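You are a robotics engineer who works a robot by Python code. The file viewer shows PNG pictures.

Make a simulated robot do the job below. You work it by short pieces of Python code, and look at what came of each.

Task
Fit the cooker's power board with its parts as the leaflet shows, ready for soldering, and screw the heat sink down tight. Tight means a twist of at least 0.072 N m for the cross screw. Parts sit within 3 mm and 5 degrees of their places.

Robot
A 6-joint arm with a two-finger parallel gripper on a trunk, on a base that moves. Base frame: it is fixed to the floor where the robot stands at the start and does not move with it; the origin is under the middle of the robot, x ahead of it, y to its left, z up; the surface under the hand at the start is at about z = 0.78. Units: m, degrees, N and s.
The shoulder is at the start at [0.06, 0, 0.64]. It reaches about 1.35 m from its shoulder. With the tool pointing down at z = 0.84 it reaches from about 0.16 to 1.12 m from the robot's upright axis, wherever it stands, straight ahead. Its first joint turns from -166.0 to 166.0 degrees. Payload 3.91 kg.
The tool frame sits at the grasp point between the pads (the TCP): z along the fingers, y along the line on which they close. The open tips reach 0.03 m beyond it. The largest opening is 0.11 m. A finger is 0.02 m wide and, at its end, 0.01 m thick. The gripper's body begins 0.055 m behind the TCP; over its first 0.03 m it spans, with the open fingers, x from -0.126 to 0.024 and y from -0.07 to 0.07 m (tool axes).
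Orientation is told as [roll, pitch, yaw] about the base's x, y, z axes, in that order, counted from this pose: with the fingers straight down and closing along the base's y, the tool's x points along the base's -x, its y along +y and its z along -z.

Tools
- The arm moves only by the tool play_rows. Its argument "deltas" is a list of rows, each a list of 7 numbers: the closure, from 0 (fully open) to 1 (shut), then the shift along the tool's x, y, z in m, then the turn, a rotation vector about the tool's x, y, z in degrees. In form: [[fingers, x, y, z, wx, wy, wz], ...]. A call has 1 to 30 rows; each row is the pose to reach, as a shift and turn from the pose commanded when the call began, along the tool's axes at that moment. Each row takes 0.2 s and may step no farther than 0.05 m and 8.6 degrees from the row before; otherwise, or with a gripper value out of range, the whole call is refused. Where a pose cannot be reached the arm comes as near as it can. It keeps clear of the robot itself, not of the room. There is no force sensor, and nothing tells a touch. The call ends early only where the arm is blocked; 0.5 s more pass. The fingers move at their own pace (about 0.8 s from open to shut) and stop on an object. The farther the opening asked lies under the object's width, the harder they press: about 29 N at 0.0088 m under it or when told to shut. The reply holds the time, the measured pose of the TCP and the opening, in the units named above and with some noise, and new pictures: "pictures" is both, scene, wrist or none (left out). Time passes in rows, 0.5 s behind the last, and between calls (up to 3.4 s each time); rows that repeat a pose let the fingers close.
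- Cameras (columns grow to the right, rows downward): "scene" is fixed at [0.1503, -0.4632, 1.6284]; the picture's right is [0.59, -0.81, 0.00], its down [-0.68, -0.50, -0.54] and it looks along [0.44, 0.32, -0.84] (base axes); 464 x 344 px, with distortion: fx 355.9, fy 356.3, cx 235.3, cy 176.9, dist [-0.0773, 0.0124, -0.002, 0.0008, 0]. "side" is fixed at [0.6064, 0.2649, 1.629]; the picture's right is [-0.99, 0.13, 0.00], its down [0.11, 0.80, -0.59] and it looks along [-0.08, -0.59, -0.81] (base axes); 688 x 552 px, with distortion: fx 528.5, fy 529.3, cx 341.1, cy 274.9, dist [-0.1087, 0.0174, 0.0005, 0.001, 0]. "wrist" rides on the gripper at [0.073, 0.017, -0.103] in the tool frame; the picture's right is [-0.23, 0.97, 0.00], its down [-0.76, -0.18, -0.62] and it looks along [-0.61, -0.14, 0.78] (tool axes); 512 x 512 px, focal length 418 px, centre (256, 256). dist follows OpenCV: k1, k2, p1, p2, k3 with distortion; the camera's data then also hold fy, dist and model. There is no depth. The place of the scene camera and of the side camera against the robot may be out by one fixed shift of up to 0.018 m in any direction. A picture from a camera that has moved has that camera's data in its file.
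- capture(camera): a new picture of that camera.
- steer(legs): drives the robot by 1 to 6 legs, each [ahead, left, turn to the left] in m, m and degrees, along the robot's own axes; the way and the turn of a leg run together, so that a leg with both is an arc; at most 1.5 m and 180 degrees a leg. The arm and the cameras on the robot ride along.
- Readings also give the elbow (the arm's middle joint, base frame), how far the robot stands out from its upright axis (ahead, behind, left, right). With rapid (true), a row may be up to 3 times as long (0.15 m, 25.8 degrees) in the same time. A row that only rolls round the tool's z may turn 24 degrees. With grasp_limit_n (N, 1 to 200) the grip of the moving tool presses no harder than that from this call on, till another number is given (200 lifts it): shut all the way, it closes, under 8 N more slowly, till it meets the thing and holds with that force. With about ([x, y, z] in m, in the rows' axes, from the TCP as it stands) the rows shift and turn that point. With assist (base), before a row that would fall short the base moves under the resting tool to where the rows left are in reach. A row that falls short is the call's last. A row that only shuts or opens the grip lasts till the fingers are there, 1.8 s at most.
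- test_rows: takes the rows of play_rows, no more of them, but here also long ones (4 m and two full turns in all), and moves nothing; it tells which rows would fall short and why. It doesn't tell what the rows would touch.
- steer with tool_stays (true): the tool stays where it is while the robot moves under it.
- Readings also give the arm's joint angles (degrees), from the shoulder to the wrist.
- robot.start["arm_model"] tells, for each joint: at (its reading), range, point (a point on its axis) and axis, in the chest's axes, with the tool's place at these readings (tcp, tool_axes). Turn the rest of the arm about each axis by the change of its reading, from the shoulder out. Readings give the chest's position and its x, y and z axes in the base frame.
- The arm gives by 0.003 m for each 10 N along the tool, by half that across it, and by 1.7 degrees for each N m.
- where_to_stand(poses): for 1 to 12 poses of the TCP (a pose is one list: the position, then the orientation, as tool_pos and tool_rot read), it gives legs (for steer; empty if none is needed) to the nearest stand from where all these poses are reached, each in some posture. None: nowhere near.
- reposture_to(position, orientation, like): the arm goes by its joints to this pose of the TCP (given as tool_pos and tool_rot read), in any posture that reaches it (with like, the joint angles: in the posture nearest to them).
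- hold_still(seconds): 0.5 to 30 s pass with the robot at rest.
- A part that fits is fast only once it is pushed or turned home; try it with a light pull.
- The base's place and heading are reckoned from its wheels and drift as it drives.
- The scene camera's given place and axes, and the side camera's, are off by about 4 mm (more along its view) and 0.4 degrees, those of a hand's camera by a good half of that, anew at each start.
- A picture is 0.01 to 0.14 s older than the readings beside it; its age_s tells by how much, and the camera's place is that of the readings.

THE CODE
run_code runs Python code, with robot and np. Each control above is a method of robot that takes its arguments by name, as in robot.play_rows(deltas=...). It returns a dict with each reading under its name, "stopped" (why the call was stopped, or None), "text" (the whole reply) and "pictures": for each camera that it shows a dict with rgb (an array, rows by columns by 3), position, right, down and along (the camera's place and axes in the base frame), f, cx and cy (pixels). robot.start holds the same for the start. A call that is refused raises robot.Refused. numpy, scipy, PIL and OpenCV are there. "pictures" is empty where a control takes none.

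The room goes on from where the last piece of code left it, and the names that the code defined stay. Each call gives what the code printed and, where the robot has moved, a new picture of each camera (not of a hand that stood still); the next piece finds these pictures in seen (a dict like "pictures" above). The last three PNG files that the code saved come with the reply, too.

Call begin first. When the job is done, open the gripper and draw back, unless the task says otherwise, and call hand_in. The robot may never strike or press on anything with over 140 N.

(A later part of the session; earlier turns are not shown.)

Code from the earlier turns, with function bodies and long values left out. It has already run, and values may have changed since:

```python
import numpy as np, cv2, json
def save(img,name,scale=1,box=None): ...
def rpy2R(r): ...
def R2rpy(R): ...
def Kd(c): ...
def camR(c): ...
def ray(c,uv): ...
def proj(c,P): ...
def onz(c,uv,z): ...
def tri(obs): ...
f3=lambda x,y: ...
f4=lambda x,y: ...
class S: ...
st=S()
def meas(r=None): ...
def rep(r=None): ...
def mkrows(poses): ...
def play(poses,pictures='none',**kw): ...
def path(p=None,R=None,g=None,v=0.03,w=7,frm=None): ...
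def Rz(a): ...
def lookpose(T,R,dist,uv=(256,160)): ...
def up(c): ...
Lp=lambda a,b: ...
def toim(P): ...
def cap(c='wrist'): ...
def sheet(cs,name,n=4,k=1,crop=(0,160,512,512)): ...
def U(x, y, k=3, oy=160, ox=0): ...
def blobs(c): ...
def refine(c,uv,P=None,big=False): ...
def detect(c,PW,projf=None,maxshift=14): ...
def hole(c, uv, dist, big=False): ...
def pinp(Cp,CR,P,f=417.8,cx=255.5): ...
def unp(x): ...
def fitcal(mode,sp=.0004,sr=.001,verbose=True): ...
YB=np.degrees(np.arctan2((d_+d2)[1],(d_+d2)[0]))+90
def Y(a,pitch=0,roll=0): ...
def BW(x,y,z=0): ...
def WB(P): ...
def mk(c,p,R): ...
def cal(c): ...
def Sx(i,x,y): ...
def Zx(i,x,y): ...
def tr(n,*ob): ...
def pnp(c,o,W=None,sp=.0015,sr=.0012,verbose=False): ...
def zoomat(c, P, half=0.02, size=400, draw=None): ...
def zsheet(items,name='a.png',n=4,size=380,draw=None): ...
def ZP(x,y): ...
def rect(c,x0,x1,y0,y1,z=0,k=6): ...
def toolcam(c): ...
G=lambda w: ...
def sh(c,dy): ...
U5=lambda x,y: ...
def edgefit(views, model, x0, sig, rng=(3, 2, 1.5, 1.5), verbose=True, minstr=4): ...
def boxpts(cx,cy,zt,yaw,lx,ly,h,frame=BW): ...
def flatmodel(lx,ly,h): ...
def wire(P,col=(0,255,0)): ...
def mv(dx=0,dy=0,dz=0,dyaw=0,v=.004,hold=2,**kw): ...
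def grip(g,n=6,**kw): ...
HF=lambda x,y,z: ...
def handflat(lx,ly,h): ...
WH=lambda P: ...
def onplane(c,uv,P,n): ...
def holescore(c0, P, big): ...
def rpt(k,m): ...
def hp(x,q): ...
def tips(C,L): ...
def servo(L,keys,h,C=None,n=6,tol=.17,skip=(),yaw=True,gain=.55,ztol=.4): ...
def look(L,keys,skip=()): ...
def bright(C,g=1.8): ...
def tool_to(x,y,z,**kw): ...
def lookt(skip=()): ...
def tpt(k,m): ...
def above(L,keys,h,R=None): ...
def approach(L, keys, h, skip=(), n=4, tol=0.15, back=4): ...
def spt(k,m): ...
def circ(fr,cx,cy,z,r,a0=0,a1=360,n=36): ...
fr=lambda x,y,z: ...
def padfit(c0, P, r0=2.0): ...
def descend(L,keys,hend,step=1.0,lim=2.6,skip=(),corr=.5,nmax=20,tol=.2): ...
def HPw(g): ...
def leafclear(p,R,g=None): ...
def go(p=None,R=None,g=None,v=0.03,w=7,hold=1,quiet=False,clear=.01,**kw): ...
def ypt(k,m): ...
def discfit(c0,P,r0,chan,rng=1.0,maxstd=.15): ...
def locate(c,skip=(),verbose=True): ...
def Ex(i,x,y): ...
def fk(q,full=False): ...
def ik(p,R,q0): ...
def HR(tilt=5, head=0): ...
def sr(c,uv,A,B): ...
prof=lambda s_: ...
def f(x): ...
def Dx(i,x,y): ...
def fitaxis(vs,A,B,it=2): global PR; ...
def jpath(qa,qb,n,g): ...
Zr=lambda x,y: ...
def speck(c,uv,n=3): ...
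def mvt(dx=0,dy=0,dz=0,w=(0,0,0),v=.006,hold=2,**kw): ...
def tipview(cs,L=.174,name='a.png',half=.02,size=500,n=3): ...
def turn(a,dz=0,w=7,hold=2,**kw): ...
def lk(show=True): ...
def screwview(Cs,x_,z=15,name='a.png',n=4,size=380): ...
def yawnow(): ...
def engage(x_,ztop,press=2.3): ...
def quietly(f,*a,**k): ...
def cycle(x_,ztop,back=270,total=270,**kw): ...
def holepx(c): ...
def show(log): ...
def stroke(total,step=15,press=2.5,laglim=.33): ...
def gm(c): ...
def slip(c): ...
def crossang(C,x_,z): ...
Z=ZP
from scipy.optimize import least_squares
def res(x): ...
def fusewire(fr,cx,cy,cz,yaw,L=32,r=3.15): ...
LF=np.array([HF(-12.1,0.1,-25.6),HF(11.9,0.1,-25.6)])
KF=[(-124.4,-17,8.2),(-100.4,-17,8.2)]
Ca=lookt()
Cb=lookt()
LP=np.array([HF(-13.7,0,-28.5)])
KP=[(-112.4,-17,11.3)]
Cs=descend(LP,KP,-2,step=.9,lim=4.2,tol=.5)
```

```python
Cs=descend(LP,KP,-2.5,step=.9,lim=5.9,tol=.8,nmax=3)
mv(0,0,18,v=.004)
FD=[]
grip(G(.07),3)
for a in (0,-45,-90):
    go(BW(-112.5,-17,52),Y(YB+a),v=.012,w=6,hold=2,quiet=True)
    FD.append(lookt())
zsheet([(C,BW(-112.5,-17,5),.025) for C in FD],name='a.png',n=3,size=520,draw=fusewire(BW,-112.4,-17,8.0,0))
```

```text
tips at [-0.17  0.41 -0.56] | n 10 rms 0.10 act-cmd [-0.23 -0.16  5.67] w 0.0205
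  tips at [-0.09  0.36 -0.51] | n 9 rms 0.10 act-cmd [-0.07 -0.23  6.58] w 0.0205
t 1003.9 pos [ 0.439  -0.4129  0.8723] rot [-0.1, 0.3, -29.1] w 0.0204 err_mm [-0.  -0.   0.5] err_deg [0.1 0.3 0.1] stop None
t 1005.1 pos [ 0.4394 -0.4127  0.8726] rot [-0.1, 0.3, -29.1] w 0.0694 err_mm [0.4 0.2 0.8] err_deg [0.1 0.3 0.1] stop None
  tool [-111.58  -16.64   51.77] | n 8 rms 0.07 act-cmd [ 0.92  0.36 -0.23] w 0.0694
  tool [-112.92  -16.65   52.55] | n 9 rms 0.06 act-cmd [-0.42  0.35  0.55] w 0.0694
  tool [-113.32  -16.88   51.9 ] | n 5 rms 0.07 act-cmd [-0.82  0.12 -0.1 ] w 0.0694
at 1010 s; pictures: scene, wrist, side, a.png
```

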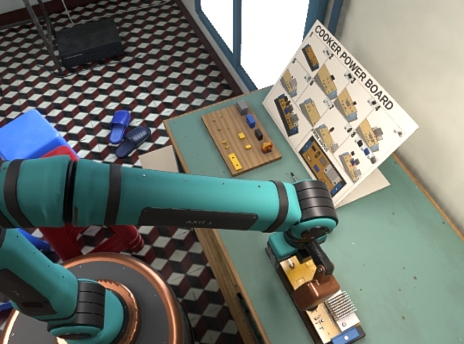

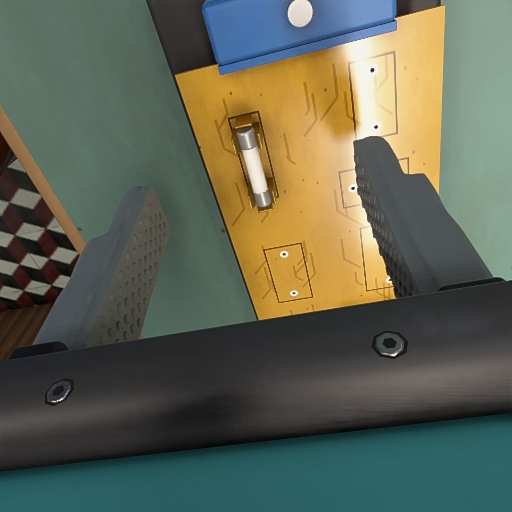

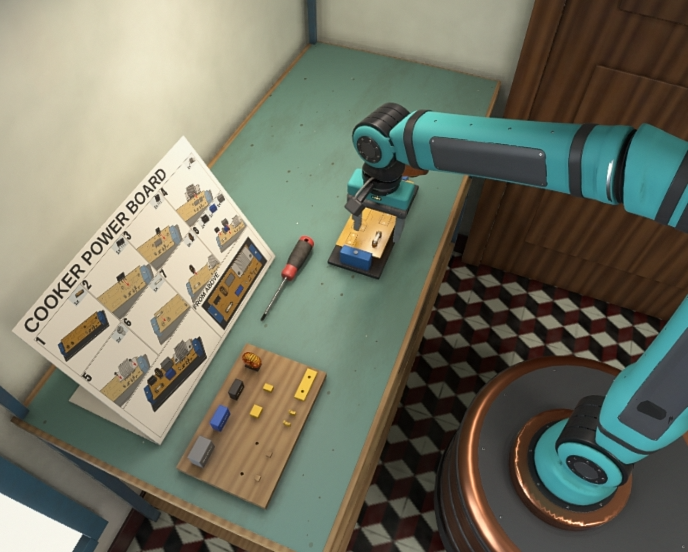

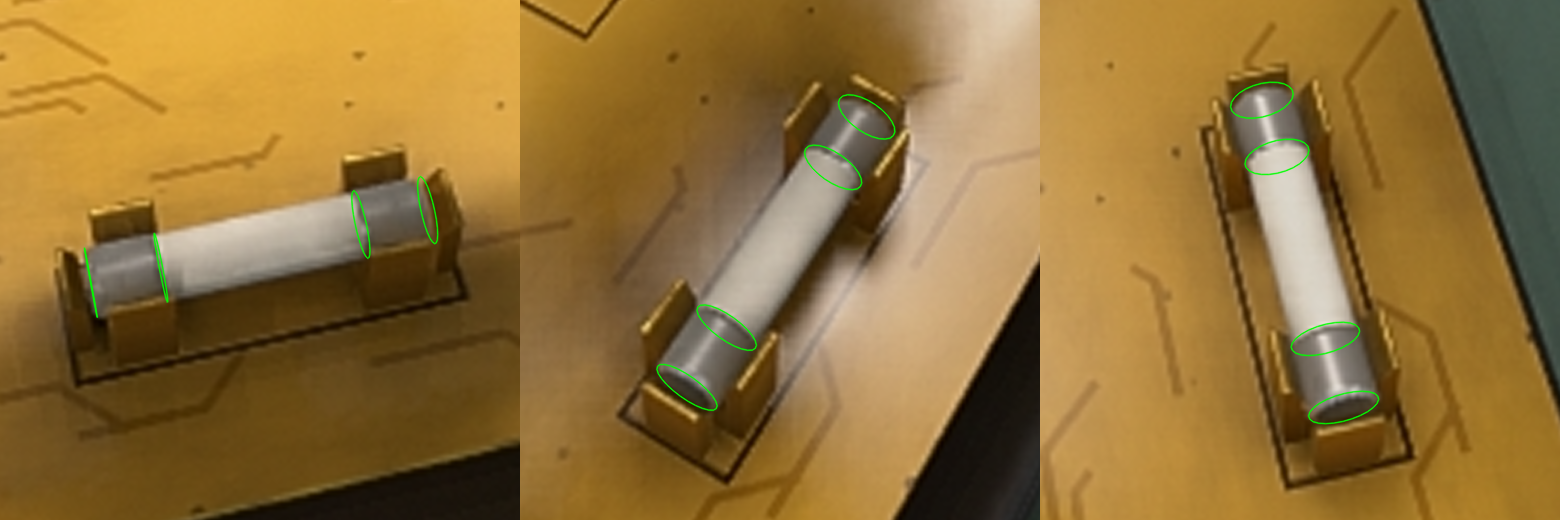

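```python
for a in (-180,-135,-90,-45,0,45,90,135):
    print(a,[round(leafclear(BW(-435,97,z),Y(YB+a),G(w))*1000,1) for z,w in ((10,.036),(20,.036),(50,.07),(60,.07))])
go(BW(-112.5,-17,100),v=.02,quiet=True)
go(BW(-435,60,110),Y(YB-90),v=.035)
print(st.last['joint angles'],st.last["joints allow a turn about the tool's z of"])
```

```text
-180 [np.float64(33.1), np.float64(37.8), np.float64(52.1), np.float64(56.8)]
-135 [np.float64(35.3), np.float64(40.1), np.float64(54.4), np.float64(59.1)]
-90 [np.float64(47.7), np.float64(52.4), np.float64(51.7), np.float64(56.5)]
-45 [np.float64(9.9), np.float64(14.7), np.float64(29.0), np.float64(33.7)]
0 [np.float64(8.1), np.float64(12.8), np.float64(27.1), np.float64(31.8)]
45 [np.float64(10.1), np.float64(14.8), np.float64(29.1), np.float64(33.8)]
90 [np.float64(47.7), np.float64(52.4), np.float64(51.7), np.float64(56.5)]
135 [np.float64(49.0), np.float64(53.7), np.float64(57.4), np.float64(62.2)]
t 1013.8 pos [ 0.6714 -0.1527  0.9321] rot [-0.1, 0.0, -119.3] w 0.0694 err_mm [1.3 3.9 0.9] err_deg [ 0.   0.1 -0.1] stop None
[14.1, 3.7, 0.0, 100.4, 0.1, 75.8, 105.1] [60.0, -270.0]
at 1014 s; pictures: scene, wrist, side
```

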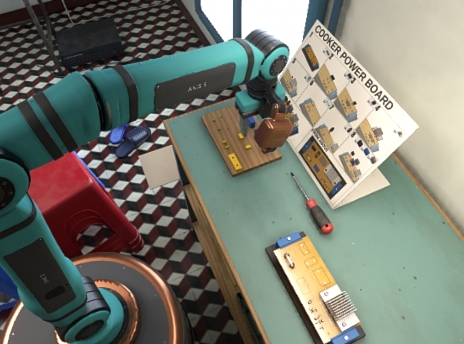

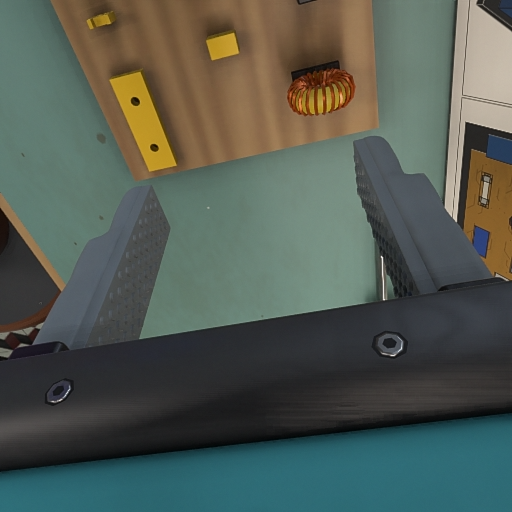

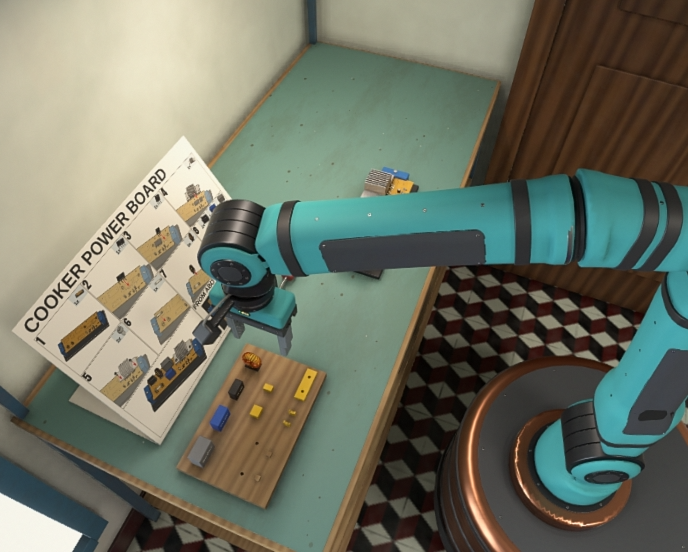

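```python
CT_=[]
for a in (-90,-45,0,45,90):
    go(BW(-437,95,56),Y(YB+a),v=.015,w=6,hold=2,quiet=True)
    CT_.append(cal(cap()))
zsheet([(bright(C,1.3),BW(-437,97,-10),.03) for C in CT_],name='a.png',n=3,size=520)
```

```text
at 1024 s; pictures: scene, wrist, side, a.png
```

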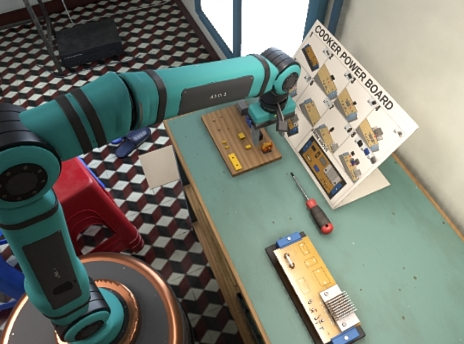

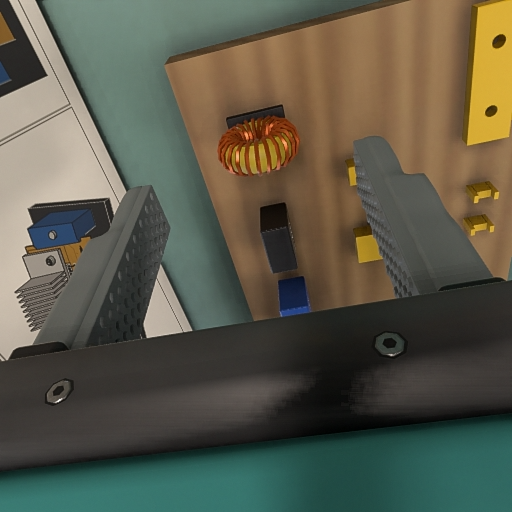

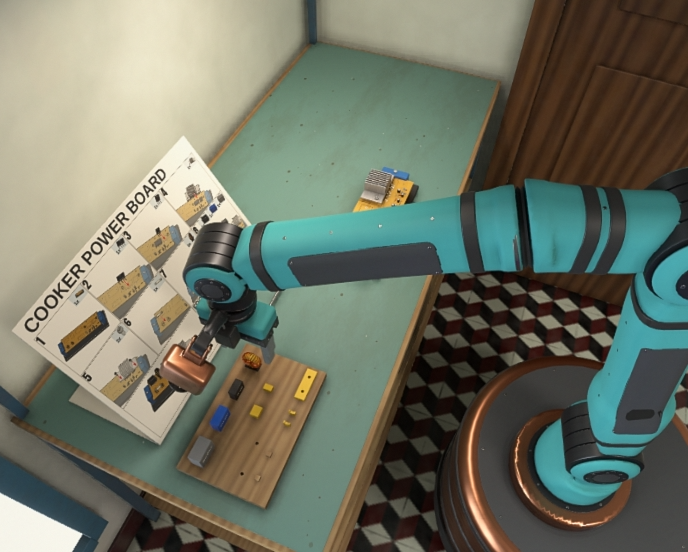

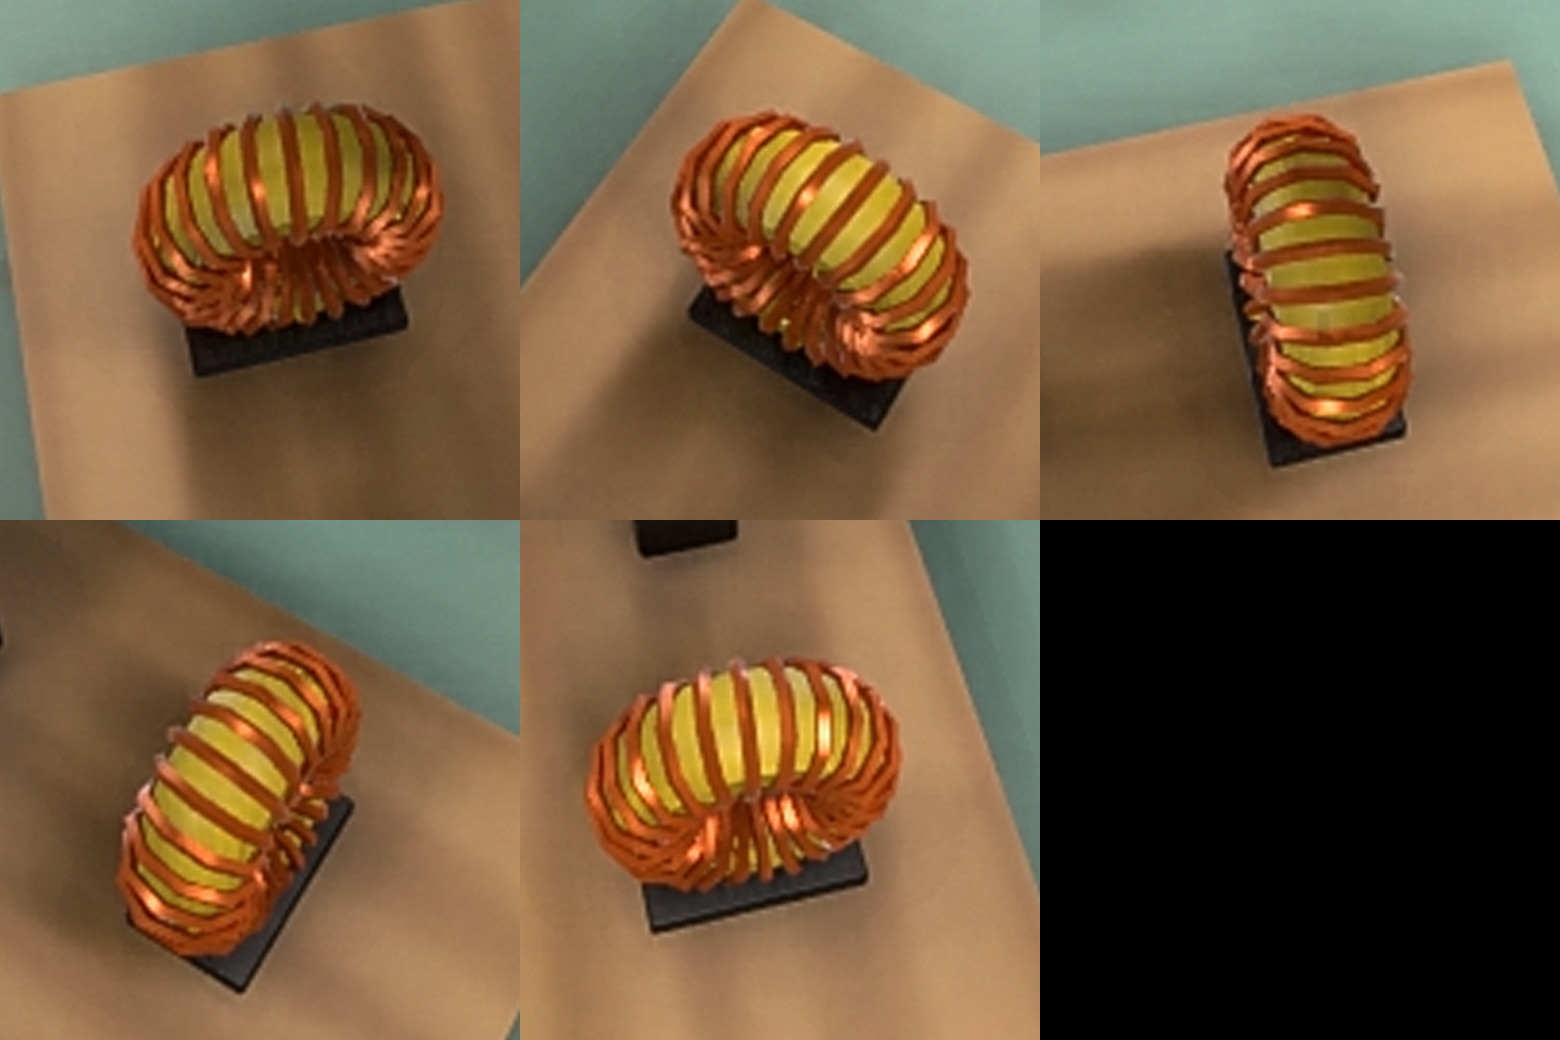

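```python
tr('lh',Z(197,376),Z(690,320)); tr('ll',Z(408,329),Z(876,430),Z(1271,467)); tr('hl',Z(1406,434),Z(241,993),Z(653,933)); tr('hh',Z(353,809),Z(867,881))
zt_=BW(0,0,-25)[2]
for s in [(197,376),(690,320),(408,329),(876,430),(1271,467),(1406,434),(241,993),(653,933),(353,809),(867,881)]: print(np.round(WB(onz(*Z(*s),zt_)),1),end=' ')
silc=[(132,238),(145,185),(190,143),(250,113),(320,102),(390,112),(430,150),(443,205),(425,255),(150,290),(200,327),
(672,205),(690,150),(735,116),(780,112),(860,141),(935,203),(970,285),(950,350),(890,381),
(1226,180),(1250,127),(1295,114),(1345,128),(1386,210),(1408,315),(1413,375),(1390,425),(1335,446),(1280,428),
(118,880),(135,800),(172,728),(230,665),(280,641),(330,660),(360,720),(190,955),(140,925),
(586,795),(605,740),(665,685),(740,658),(820,660),(880,705),(902,765),(880,820),(610,855),(670,888)]
sc=[Z(*s) for s in silc]
def tordist(Q,x):
    d=Q-x[:3]; rr=np.hypot(d[...,1],d[...,2])-x[3]
    return (np.sqrt((rr/x[4])**2+(d[...,0]/x[5])**2)-1)*x[4]
def res(x):
    r=[]
    for c,uv in sc:
        o,v=ray(c,uv); t0=(BW(*x[:3])-o)@v; t=t0+np.linspace(-.025,.025,201)
        r.append(tordist(WB(o+t[:,None]*v),x).min())
    return r
o=least_squares(res,[-437,97,-7,11,6,7.5],diff_step=1e-4); print('\n',np.round(o.x,2),np.round(np.std(o.fun),2)); CH=o.x
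```

```text
lh [ 0.7139 -0.1721  0.7958] [-442.9  105.8  -25.4] [0.7, 0.7]
ll [ 0.6921 -0.159   0.7972] [-443.7   80.3  -24. ] [1.0, 0.9, 1.7]
hl [ 0.6846 -0.1719  0.7967] [-428.7   80.1  -24.5] [0.3, 0.6, 0.3]
hh [ 0.707  -0.1842  0.796 ] [-428.9  105.7  -25.2] [0.2, 0.2]
[-442.7  105.9  -25. ] [-443.3  105.6  -25. ] [-443.    80.5  -25. ] [-443.    80.5  -25. ] [-444.2   80.3  -25. ] [-428.5   80.3  -25. ] [-429.    80.1  -25. ] [-428.8   80.2  -25. ] [-428.8  105.5  -25. ] [-428.9  105.7  -25. ] 
 [-436.34   93.13   -5.46   17.45    0.04    8.87] 0.02
at 1024 s; pictures: none, as the robot has not moved
```

```python
def res2(x): return res(np.r_[x[:4],6.3,x[4]])
o=least_squares(res2,[-436,93,-6,11,7.5],diff_step=1e-4); print(np.round(o.x,2),np.round(np.std(o.fun),2)); CH=o.x
def chokewire(fr,cx,cy,zb,yaw=0,zc=19.3,Ro=17):
    out=wire(boxpts(cx,cy,zb+2,yaw,14.4,25.4,2,fr))
    P=boxpts(cx,cy,zb,yaw,14.4,25.4,2,fr); out=[(P[[0,1,2,3,0]],(0,255,0))]
    t=np.radians(np.arange(0,361,10))
    out.append((np.array([fr(cx,cy+Ro*np.cos(a),zb+zc+Ro*np.sin(a)) for a in t]),(0,255,255)))
    for s in (-1,1): out.append((np.array([fr(cx,cy+s*9,zb),fr(cx,cy+s*9,zb-7)]),(255,0,255)))
    return out
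zsheet([(bright(C,1.3),BW(-437,95,-10),.03) for C in CT_],name='a.png',n=3,size=520,draw=chokewire(BW,-436,93,-25,zc=CH[2]+25,Ro=CH[3]+6.3))
```

```text
[-436.     92.85   -4.61   11.      7.63] 0.38
at 1024 s; pictures: a.png
```

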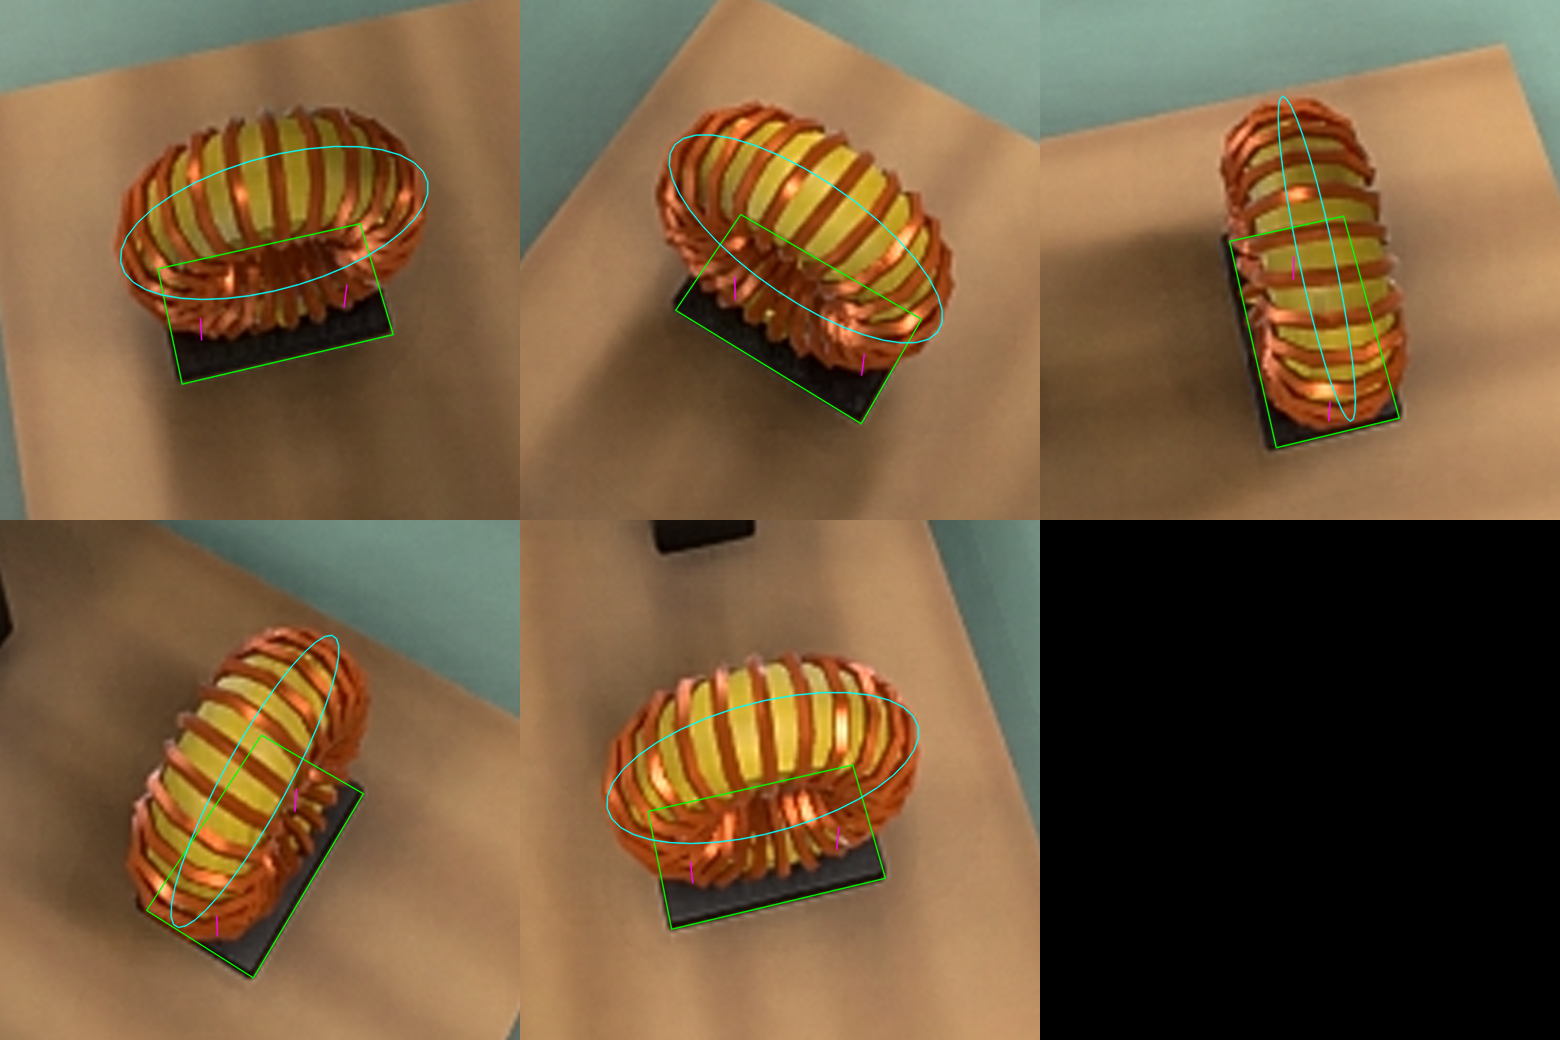

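```python
print([round(leafclear(BW(-435.8,91,z),Y(YB),G(.028))*1000,1) for z in (56,30,17)])
go(BW(-435.8,88,58),Y(YB),g=G(.028),v=.015,w=6,hold=2)
go(BW(-435.8,91,45),v=.006,hold=2)
c=cap(); C=cal(c); print(WB(C['p']))
zsheet([(bright(C,1.3),BW(-436,93,0),.035)],name='a.png',n=1,size=800,draw=chokewire(BW,-436,93,-25,zc=20.4,Ro=17.3))
```

```text
[np.float64(35.2), np.float64(22.9), np.float64(16.7)]
t 1028.2 pos [ 0.6938 -0.1676  0.8804] rot [-0.2, 0.1, -29.3] w 0.0286 err_mm [-1.1  2.   1.2] err_deg [-0.1  0.2 -0.1] stop None
t 1029.2 pos [ 0.6978 -0.1703  0.8654] rot [-0.2, 0.1, -29.3] w 0.0286 err_mm [ 0.3  0.8 -0.8] err_deg [-0.1  0.2 -0.1] stop None
[-436.2045   90.9248   44.6   ]
at 1029 s; pictures: scene, wrist, side, a.png
```

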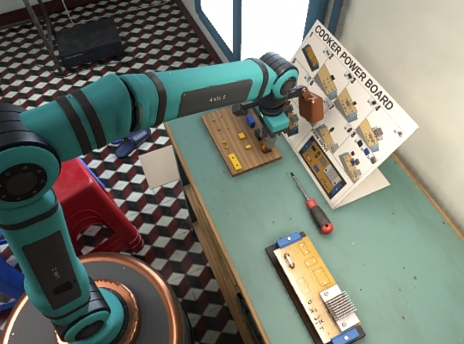

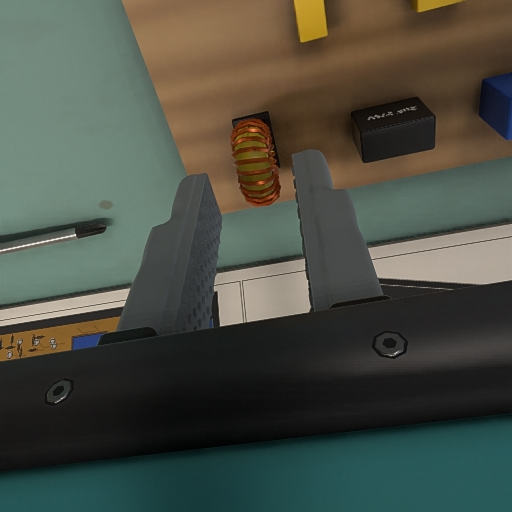

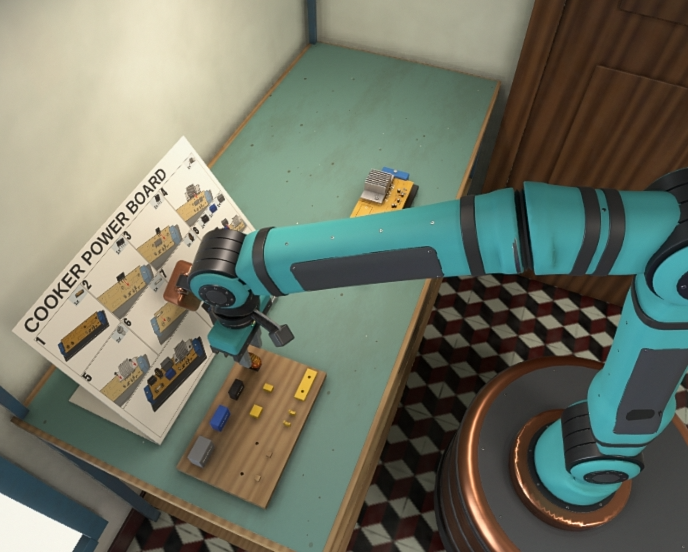

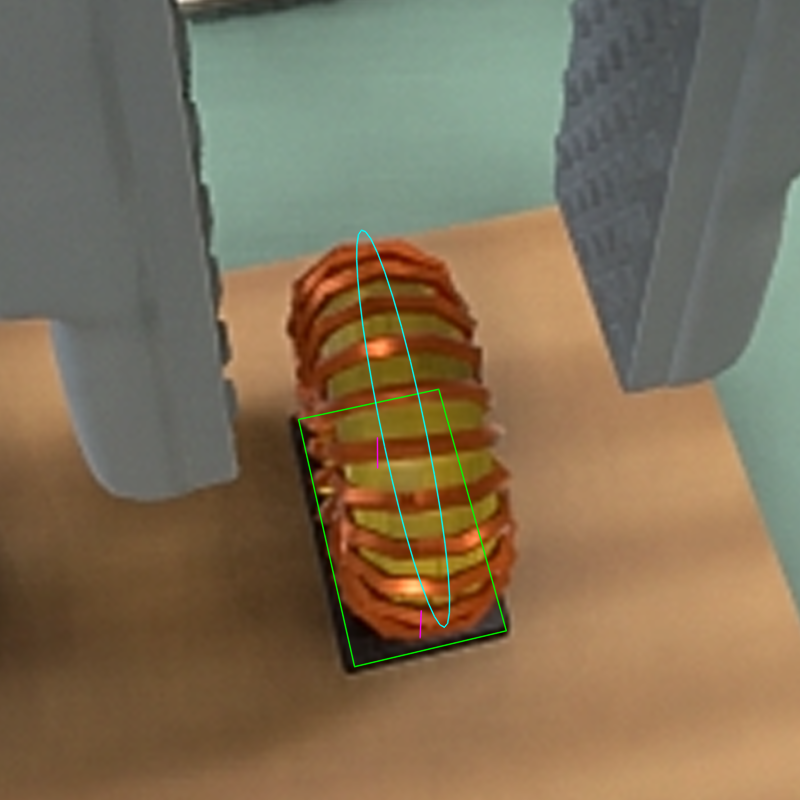

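```python
go(BW(-435.9,91.5,24),v=.006,hold=1,quiet=True)
go(BW(-435.9,91.5,16.5),v=.003,hold=3)
c0=cap(); C0=cal(c0); print(WB(C0['p']),WB(c0['tp']))
grip(G(.004),7,grasp_limit_n=15)
c1=cap(); C1=cal(c1); print(WB(C1['p']),WB(c1['tp']))
zsheet([(bright(C,1.6),BW(-436,93,-8),.03) for C in (C0,C1)],name='a.png',n=2,size=750,draw=chokewire(BW,-436,93,-25,zc=20.4,Ro=17.3))
```

```text
t 1031.6 pos [ 0.697  -0.1694  0.8389] rot [-0.2, 0.1, -29.3] w 0.0286 err_mm [-1.   1.8  1.2] err_deg [-0.1  0.2 -0.1] stop None
[-436.4517   90.606    17.1   ] [-437.0035   89.712    17.7   ]
t 1034.0 pos [ 0.6969 -0.1694  0.8391] rot [0.0, 0.3, -29.3] w 0.0144 err_mm [-1.1  1.8  1.4] err_deg [ 0.1  0.3 -0.1] stop None
[-436.4273   90.5624   17.2   ] [-436.9546   89.6247   17.9   ]
at 1034 s; pictures: scene, wrist, side, a.png
```

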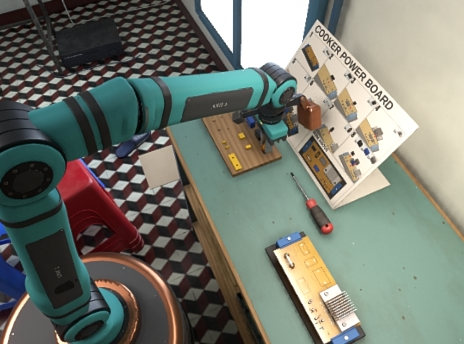

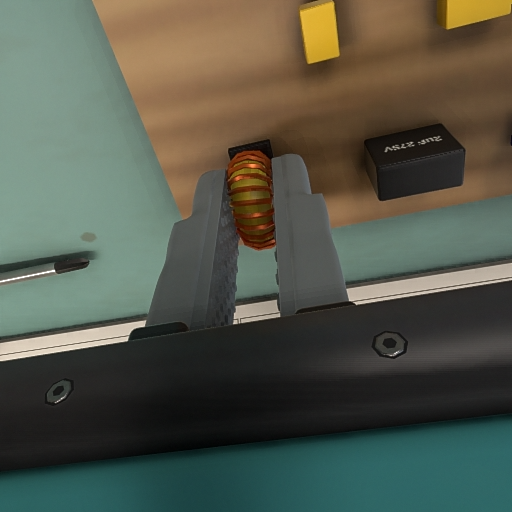

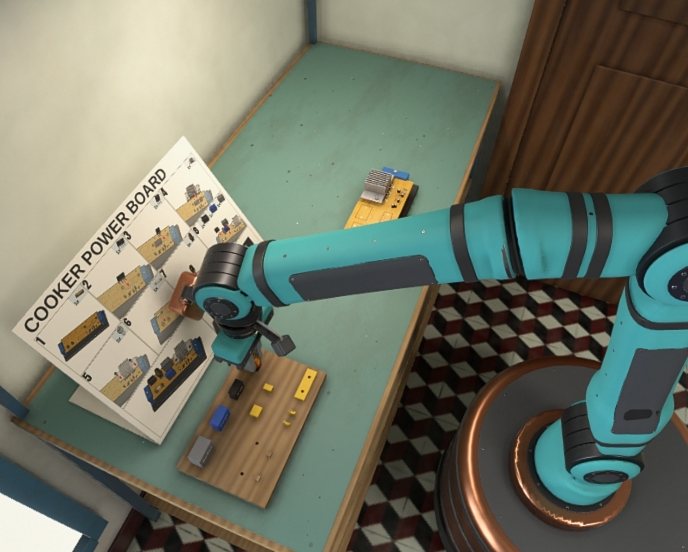

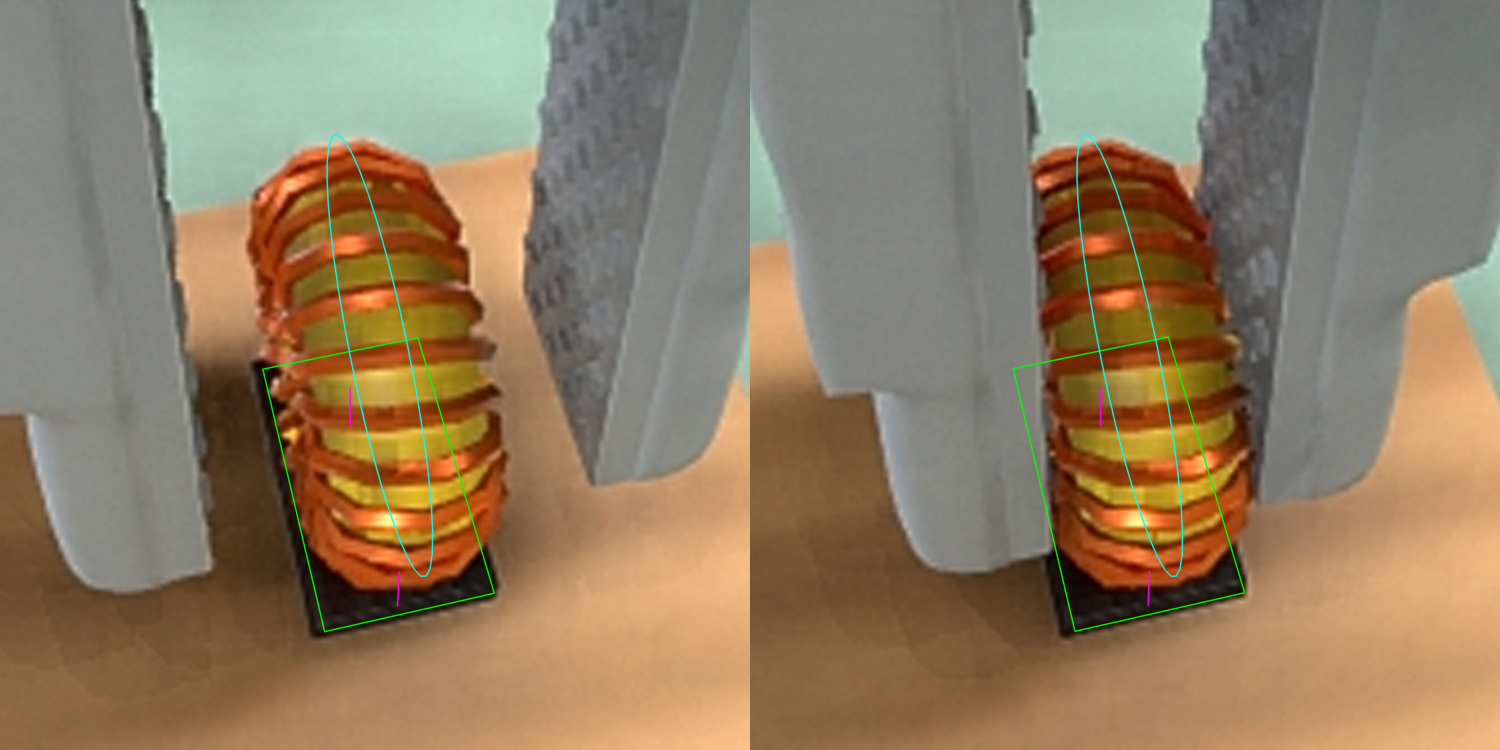

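```python
cs=[]
for i in range(4):
    mv(0,0,3,v=.002); cs.append(cap())
mv(0,0,25,v=.006); cs.append(cap())
CHH=WH(C1['R'].T@(BW(-436,93,-25)-C1['p'])); print(CHH)
zsheet([(bright(toolcam(c),1.6),HF(CHH[0],CHH[1],CHH[2]+12),.028) for c in [c1]+cs],name='a.png',n=3,size=520,draw=chokewire(HF,*CHH,zc=20.4,Ro=17.3))
```

```text
t 1035.0 pos [ 0.6971 -0.1698  0.8416] rot [0.1, 0.3, -29.3] w 0.0144 err_mm [-0.9  1.4  0.9] err_deg [ 0.2  0.2 -0.1] stop None
t 1035.9 pos [ 0.6966 -0.169   0.8452] rot [0.1, 0.3, -29.3] w 0.0144 err_mm [-1.4  2.2  1.5] err_deg [ 0.2  0.2 -0.1] stop None
t 1036.8 pos [ 0.6993 -0.1698  0.8469] rot [0.0, 0.3, -29.3] w 0.0144 err_mm [1.3 1.4 0.2] err_deg [ 0.1  0.3 -0.1] stop None
t 1037.7 pos [ 0.6981 -0.1701  0.8503] rot [0.1, 0.3, -29.3] w 0.0144 err_mm [0.1 1.1 0.6] err_deg [ 0.2  0.2 -0.1] stop None
t 1039.2 pos [ 0.6981 -0.1688  0.877 ] rot [0.0, 0.3, -29.3] w 0.0144 err_mm [0.1 2.4 2.3] err_deg [ 0.1  0.3 -0.1] stop None
[  0.4257   2.5852 -42.1912]
at 1039 s; pictures: scene, wrist, side, a.png
```

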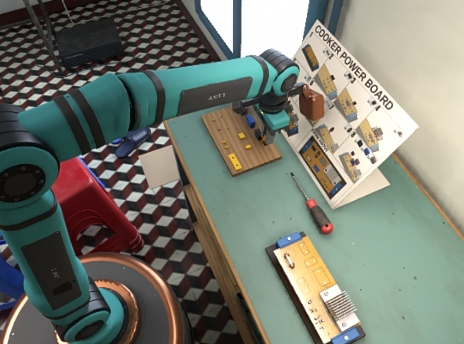

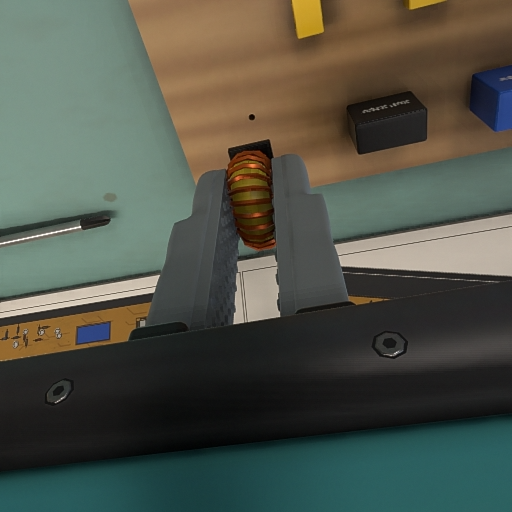

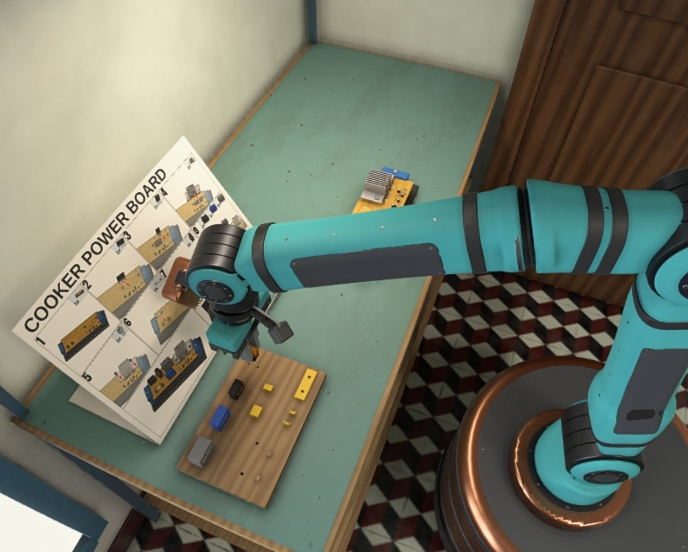

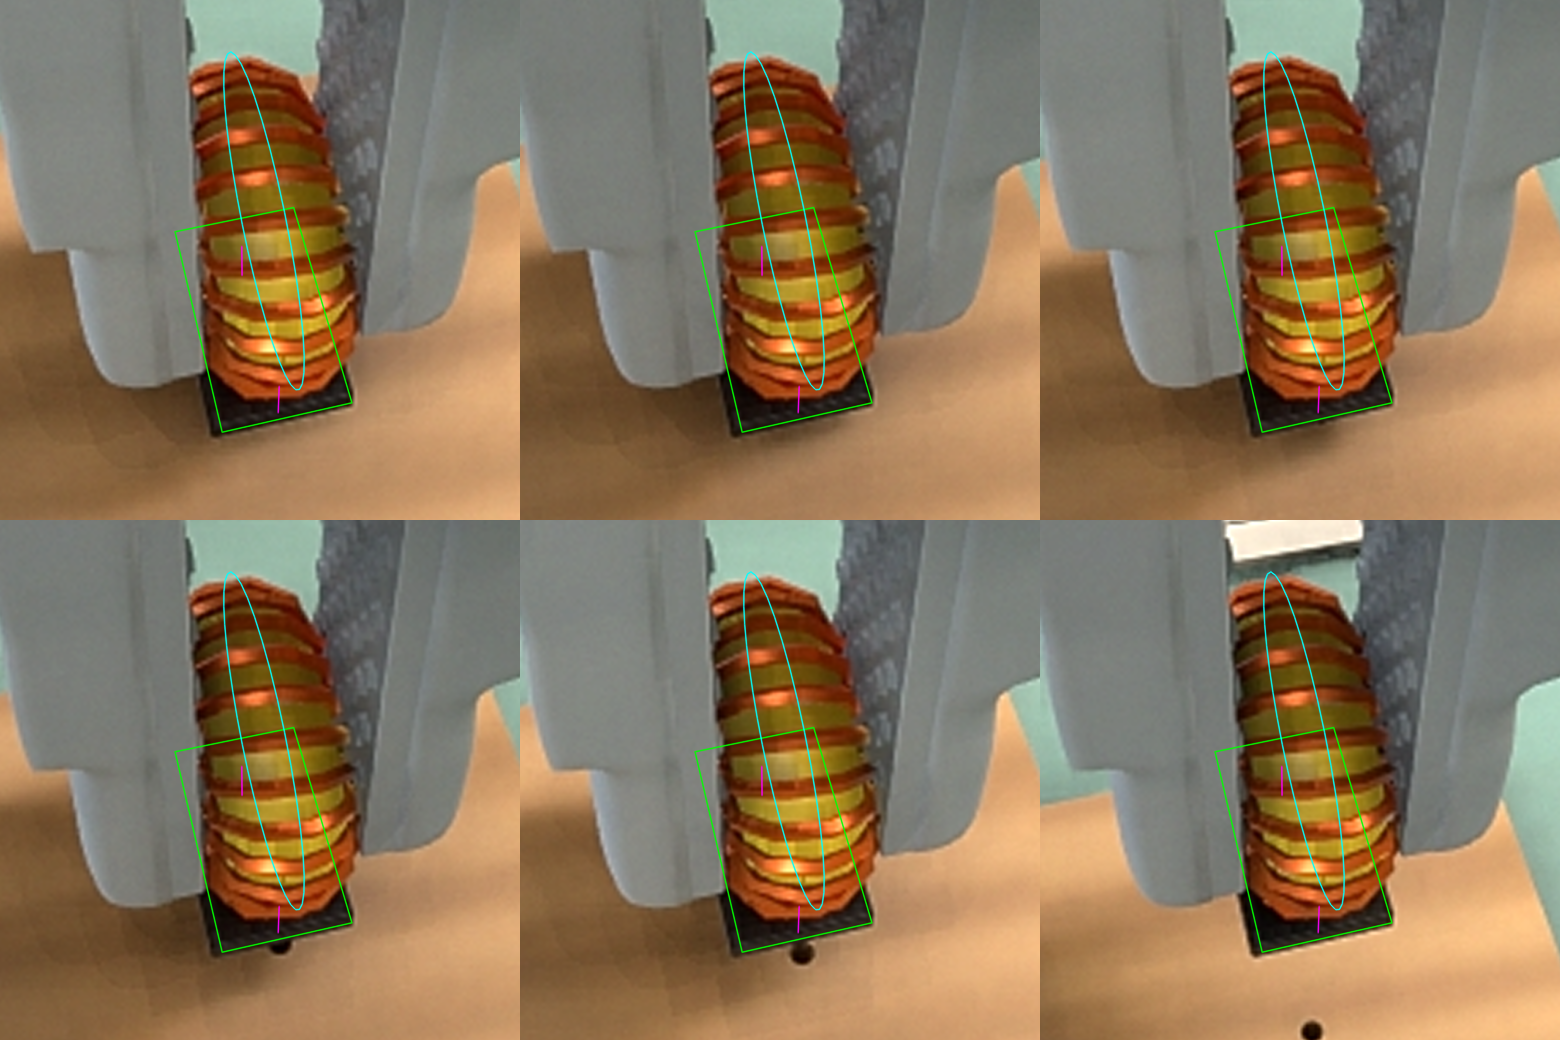

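```python
go(BW(-436,100,85),v=.01,hold=2,quiet=True); c3=cap(); C3=cal(c3)
zsheet([(bright(toolcam(cs[-1]),2.2),HF(0,-9,-42),.012),(bright(toolcam(c3),2.2),HF(0,-9,-42),.012),(bright(C3,1.3),BW(-436,93,-25),.018),(bright(CT_[0],2.2),BW(-442,93,-25),.018),(bright(CT_[4],2.2),BW(-430,93,-25),.018),(bright(CT_[2],2.2),BW(-436,83,-25),.012)],name='a.png',n=3,size=520)
```

```text
at 1041 s; pictures: scene, wrist, side, a.png
```

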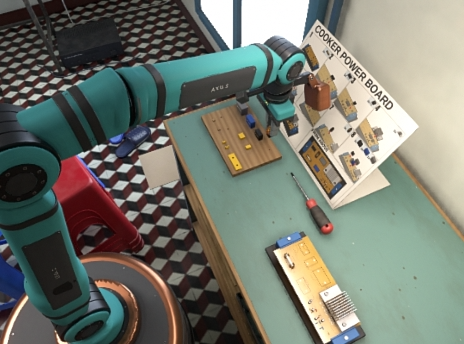

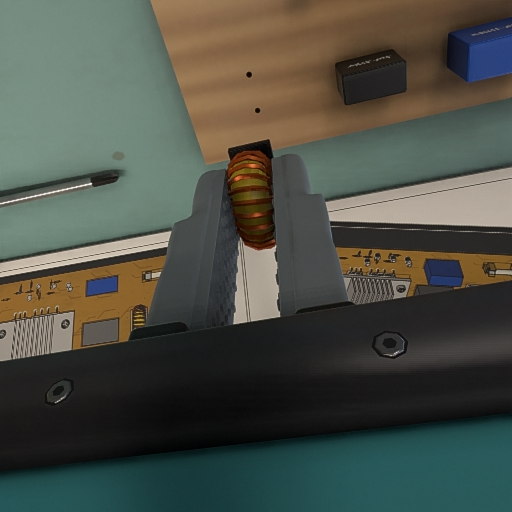

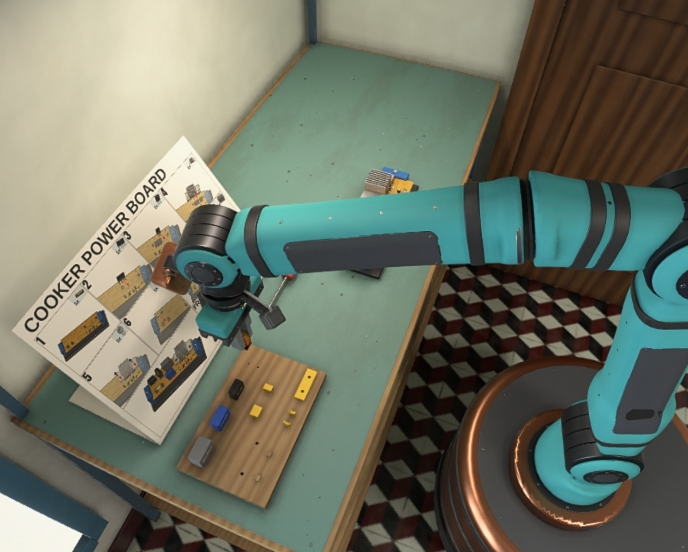

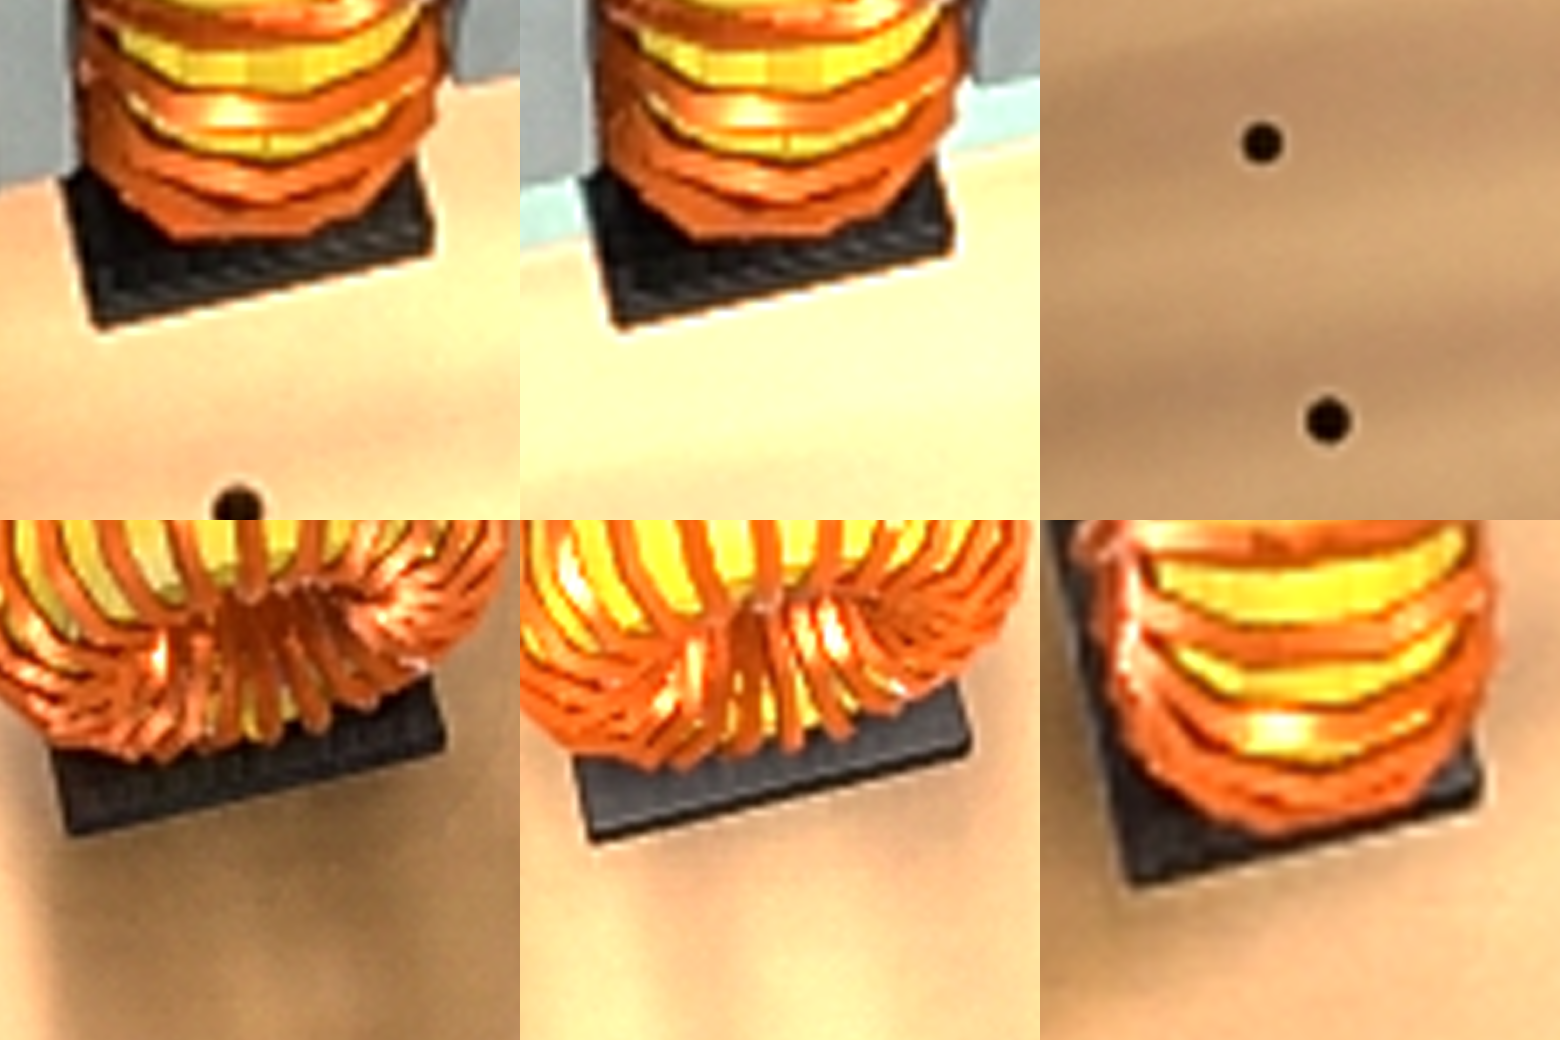

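```python
for s in [(1262,143),(1329,421),(69,839),(447,748),(591,846),(973,754),(1130,891),(1482,803)]: print(np.round(WB(onz(*Z(*s),zt_)),2))
for zz in (-41.7,-42.2,-42.7):
    print(zz,[np.round(WH(onplane(*Z(*s),HF(0,0,zz),np.array([0,0,1.]))),2) for s in [(97,332),(435,254)]])
# tray height from the hole seen from several heights
ob=[]
for c in (cs[3],cs[4],c3):
    Cq=cal(c); uv=proj(Cq,BW(-436,84,-25)); im=c['rgb'].astype(float).mean(2); x0,y0=int(round(uv[0])),int(round(uv[1]))
    w=im[y0-6:y0+7,x0-6:x0+7]; w=np.clip(np.median(w)*.7-w,0,None); 
    if c is cs[3]: continue
    yy,xx=np.mgrid[-6:7,-6:7]; u=np.array([x0+(w*xx).sum()/w.sum(),y0+(w*yy).sum()/w.sum()]); ob.append((Cq,u)); print(np.round(WB(onz(Cq,u,zt_)),2))
```

```text
[-436.64  100.92  -25.  ]
[-436.59   82.99  -25.  ]
[-442.92  106.04  -25.  ]
[-442.77   80.39  -25.  ]
[-428.66   80.11  -25.  ]
[-428.72  105.79  -25.  ]
[-444.23   80.1   -25.  ]
[-428.57   80.23  -25.  ]
-41.7 [array([ -7.83, -10.72, -41.7 ]), array([  7.63, -10.66, -41.7 ])]
-42.2 [array([ -7.79, -10.52, -42.2 ]), array([  7.72, -10.45, -42.2 ])]
-42.7 [array([ -7.75, -10.31, -42.7 ]), array([  7.81, -10.24, -42.7 ])]
[-436.94   84.17  -25.  ]
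[-436.68   83.02  -25.  ]
at 1041 s; pictures: none, as the robot has not moved
```

```python
CHH=np.array([-0.05,1.95,-41.5])
LC=np.array([HF(CHH[0],CHH[1]-9,CHH[2]-7),HF(CHH[0],CHH[1]+9,CHH[2]-7)]); KC=['c2','c1']
go(BW(-430,50,110),v=.02,quiet=True)
go(BW(-90.5,27,110),v=.03,quiet=True)
go(above(LC,KC,20),v=.012,quiet=True)
go(above(LC,KC,4),v=.005,hold=2,quiet=True)
C=servo(LC,KC,3,n=8,tol=.2,gain=.7,ztol=.6); print(list(C['o']))
t=tips(C,LC).mean(0)
zsheet([(bright(C,1.2),BW(-90.5,22,8),.025)],name='a.png',n=1,size=800,draw=chokewire(BW,t[0],t[1],t[2]+7,zc=20.4,Ro=17.3))
```

```text
tip error [-0.39 -1.21  1.6 ] yaw -0.04 | n 7 rms 0.05 act-cmd [-0.36 -1.1   0.6 ]
  tip error [ 0.81 -0.58 -0.04] yaw -0.03 | n 7 rms 0.04 act-cmd [ 0.59 -1.67  0.57]
  tip error [-0.05  0.08 -0.58] yaw -0.02 | n 6 rms 0.05 act-cmd [ 0.27 -1.43 -0.  ]
['k1', 'k2', 'g2', 'b1', 'b2', 'kL']
at 1049 s; pictures: scene, wrist, side, a.png
```

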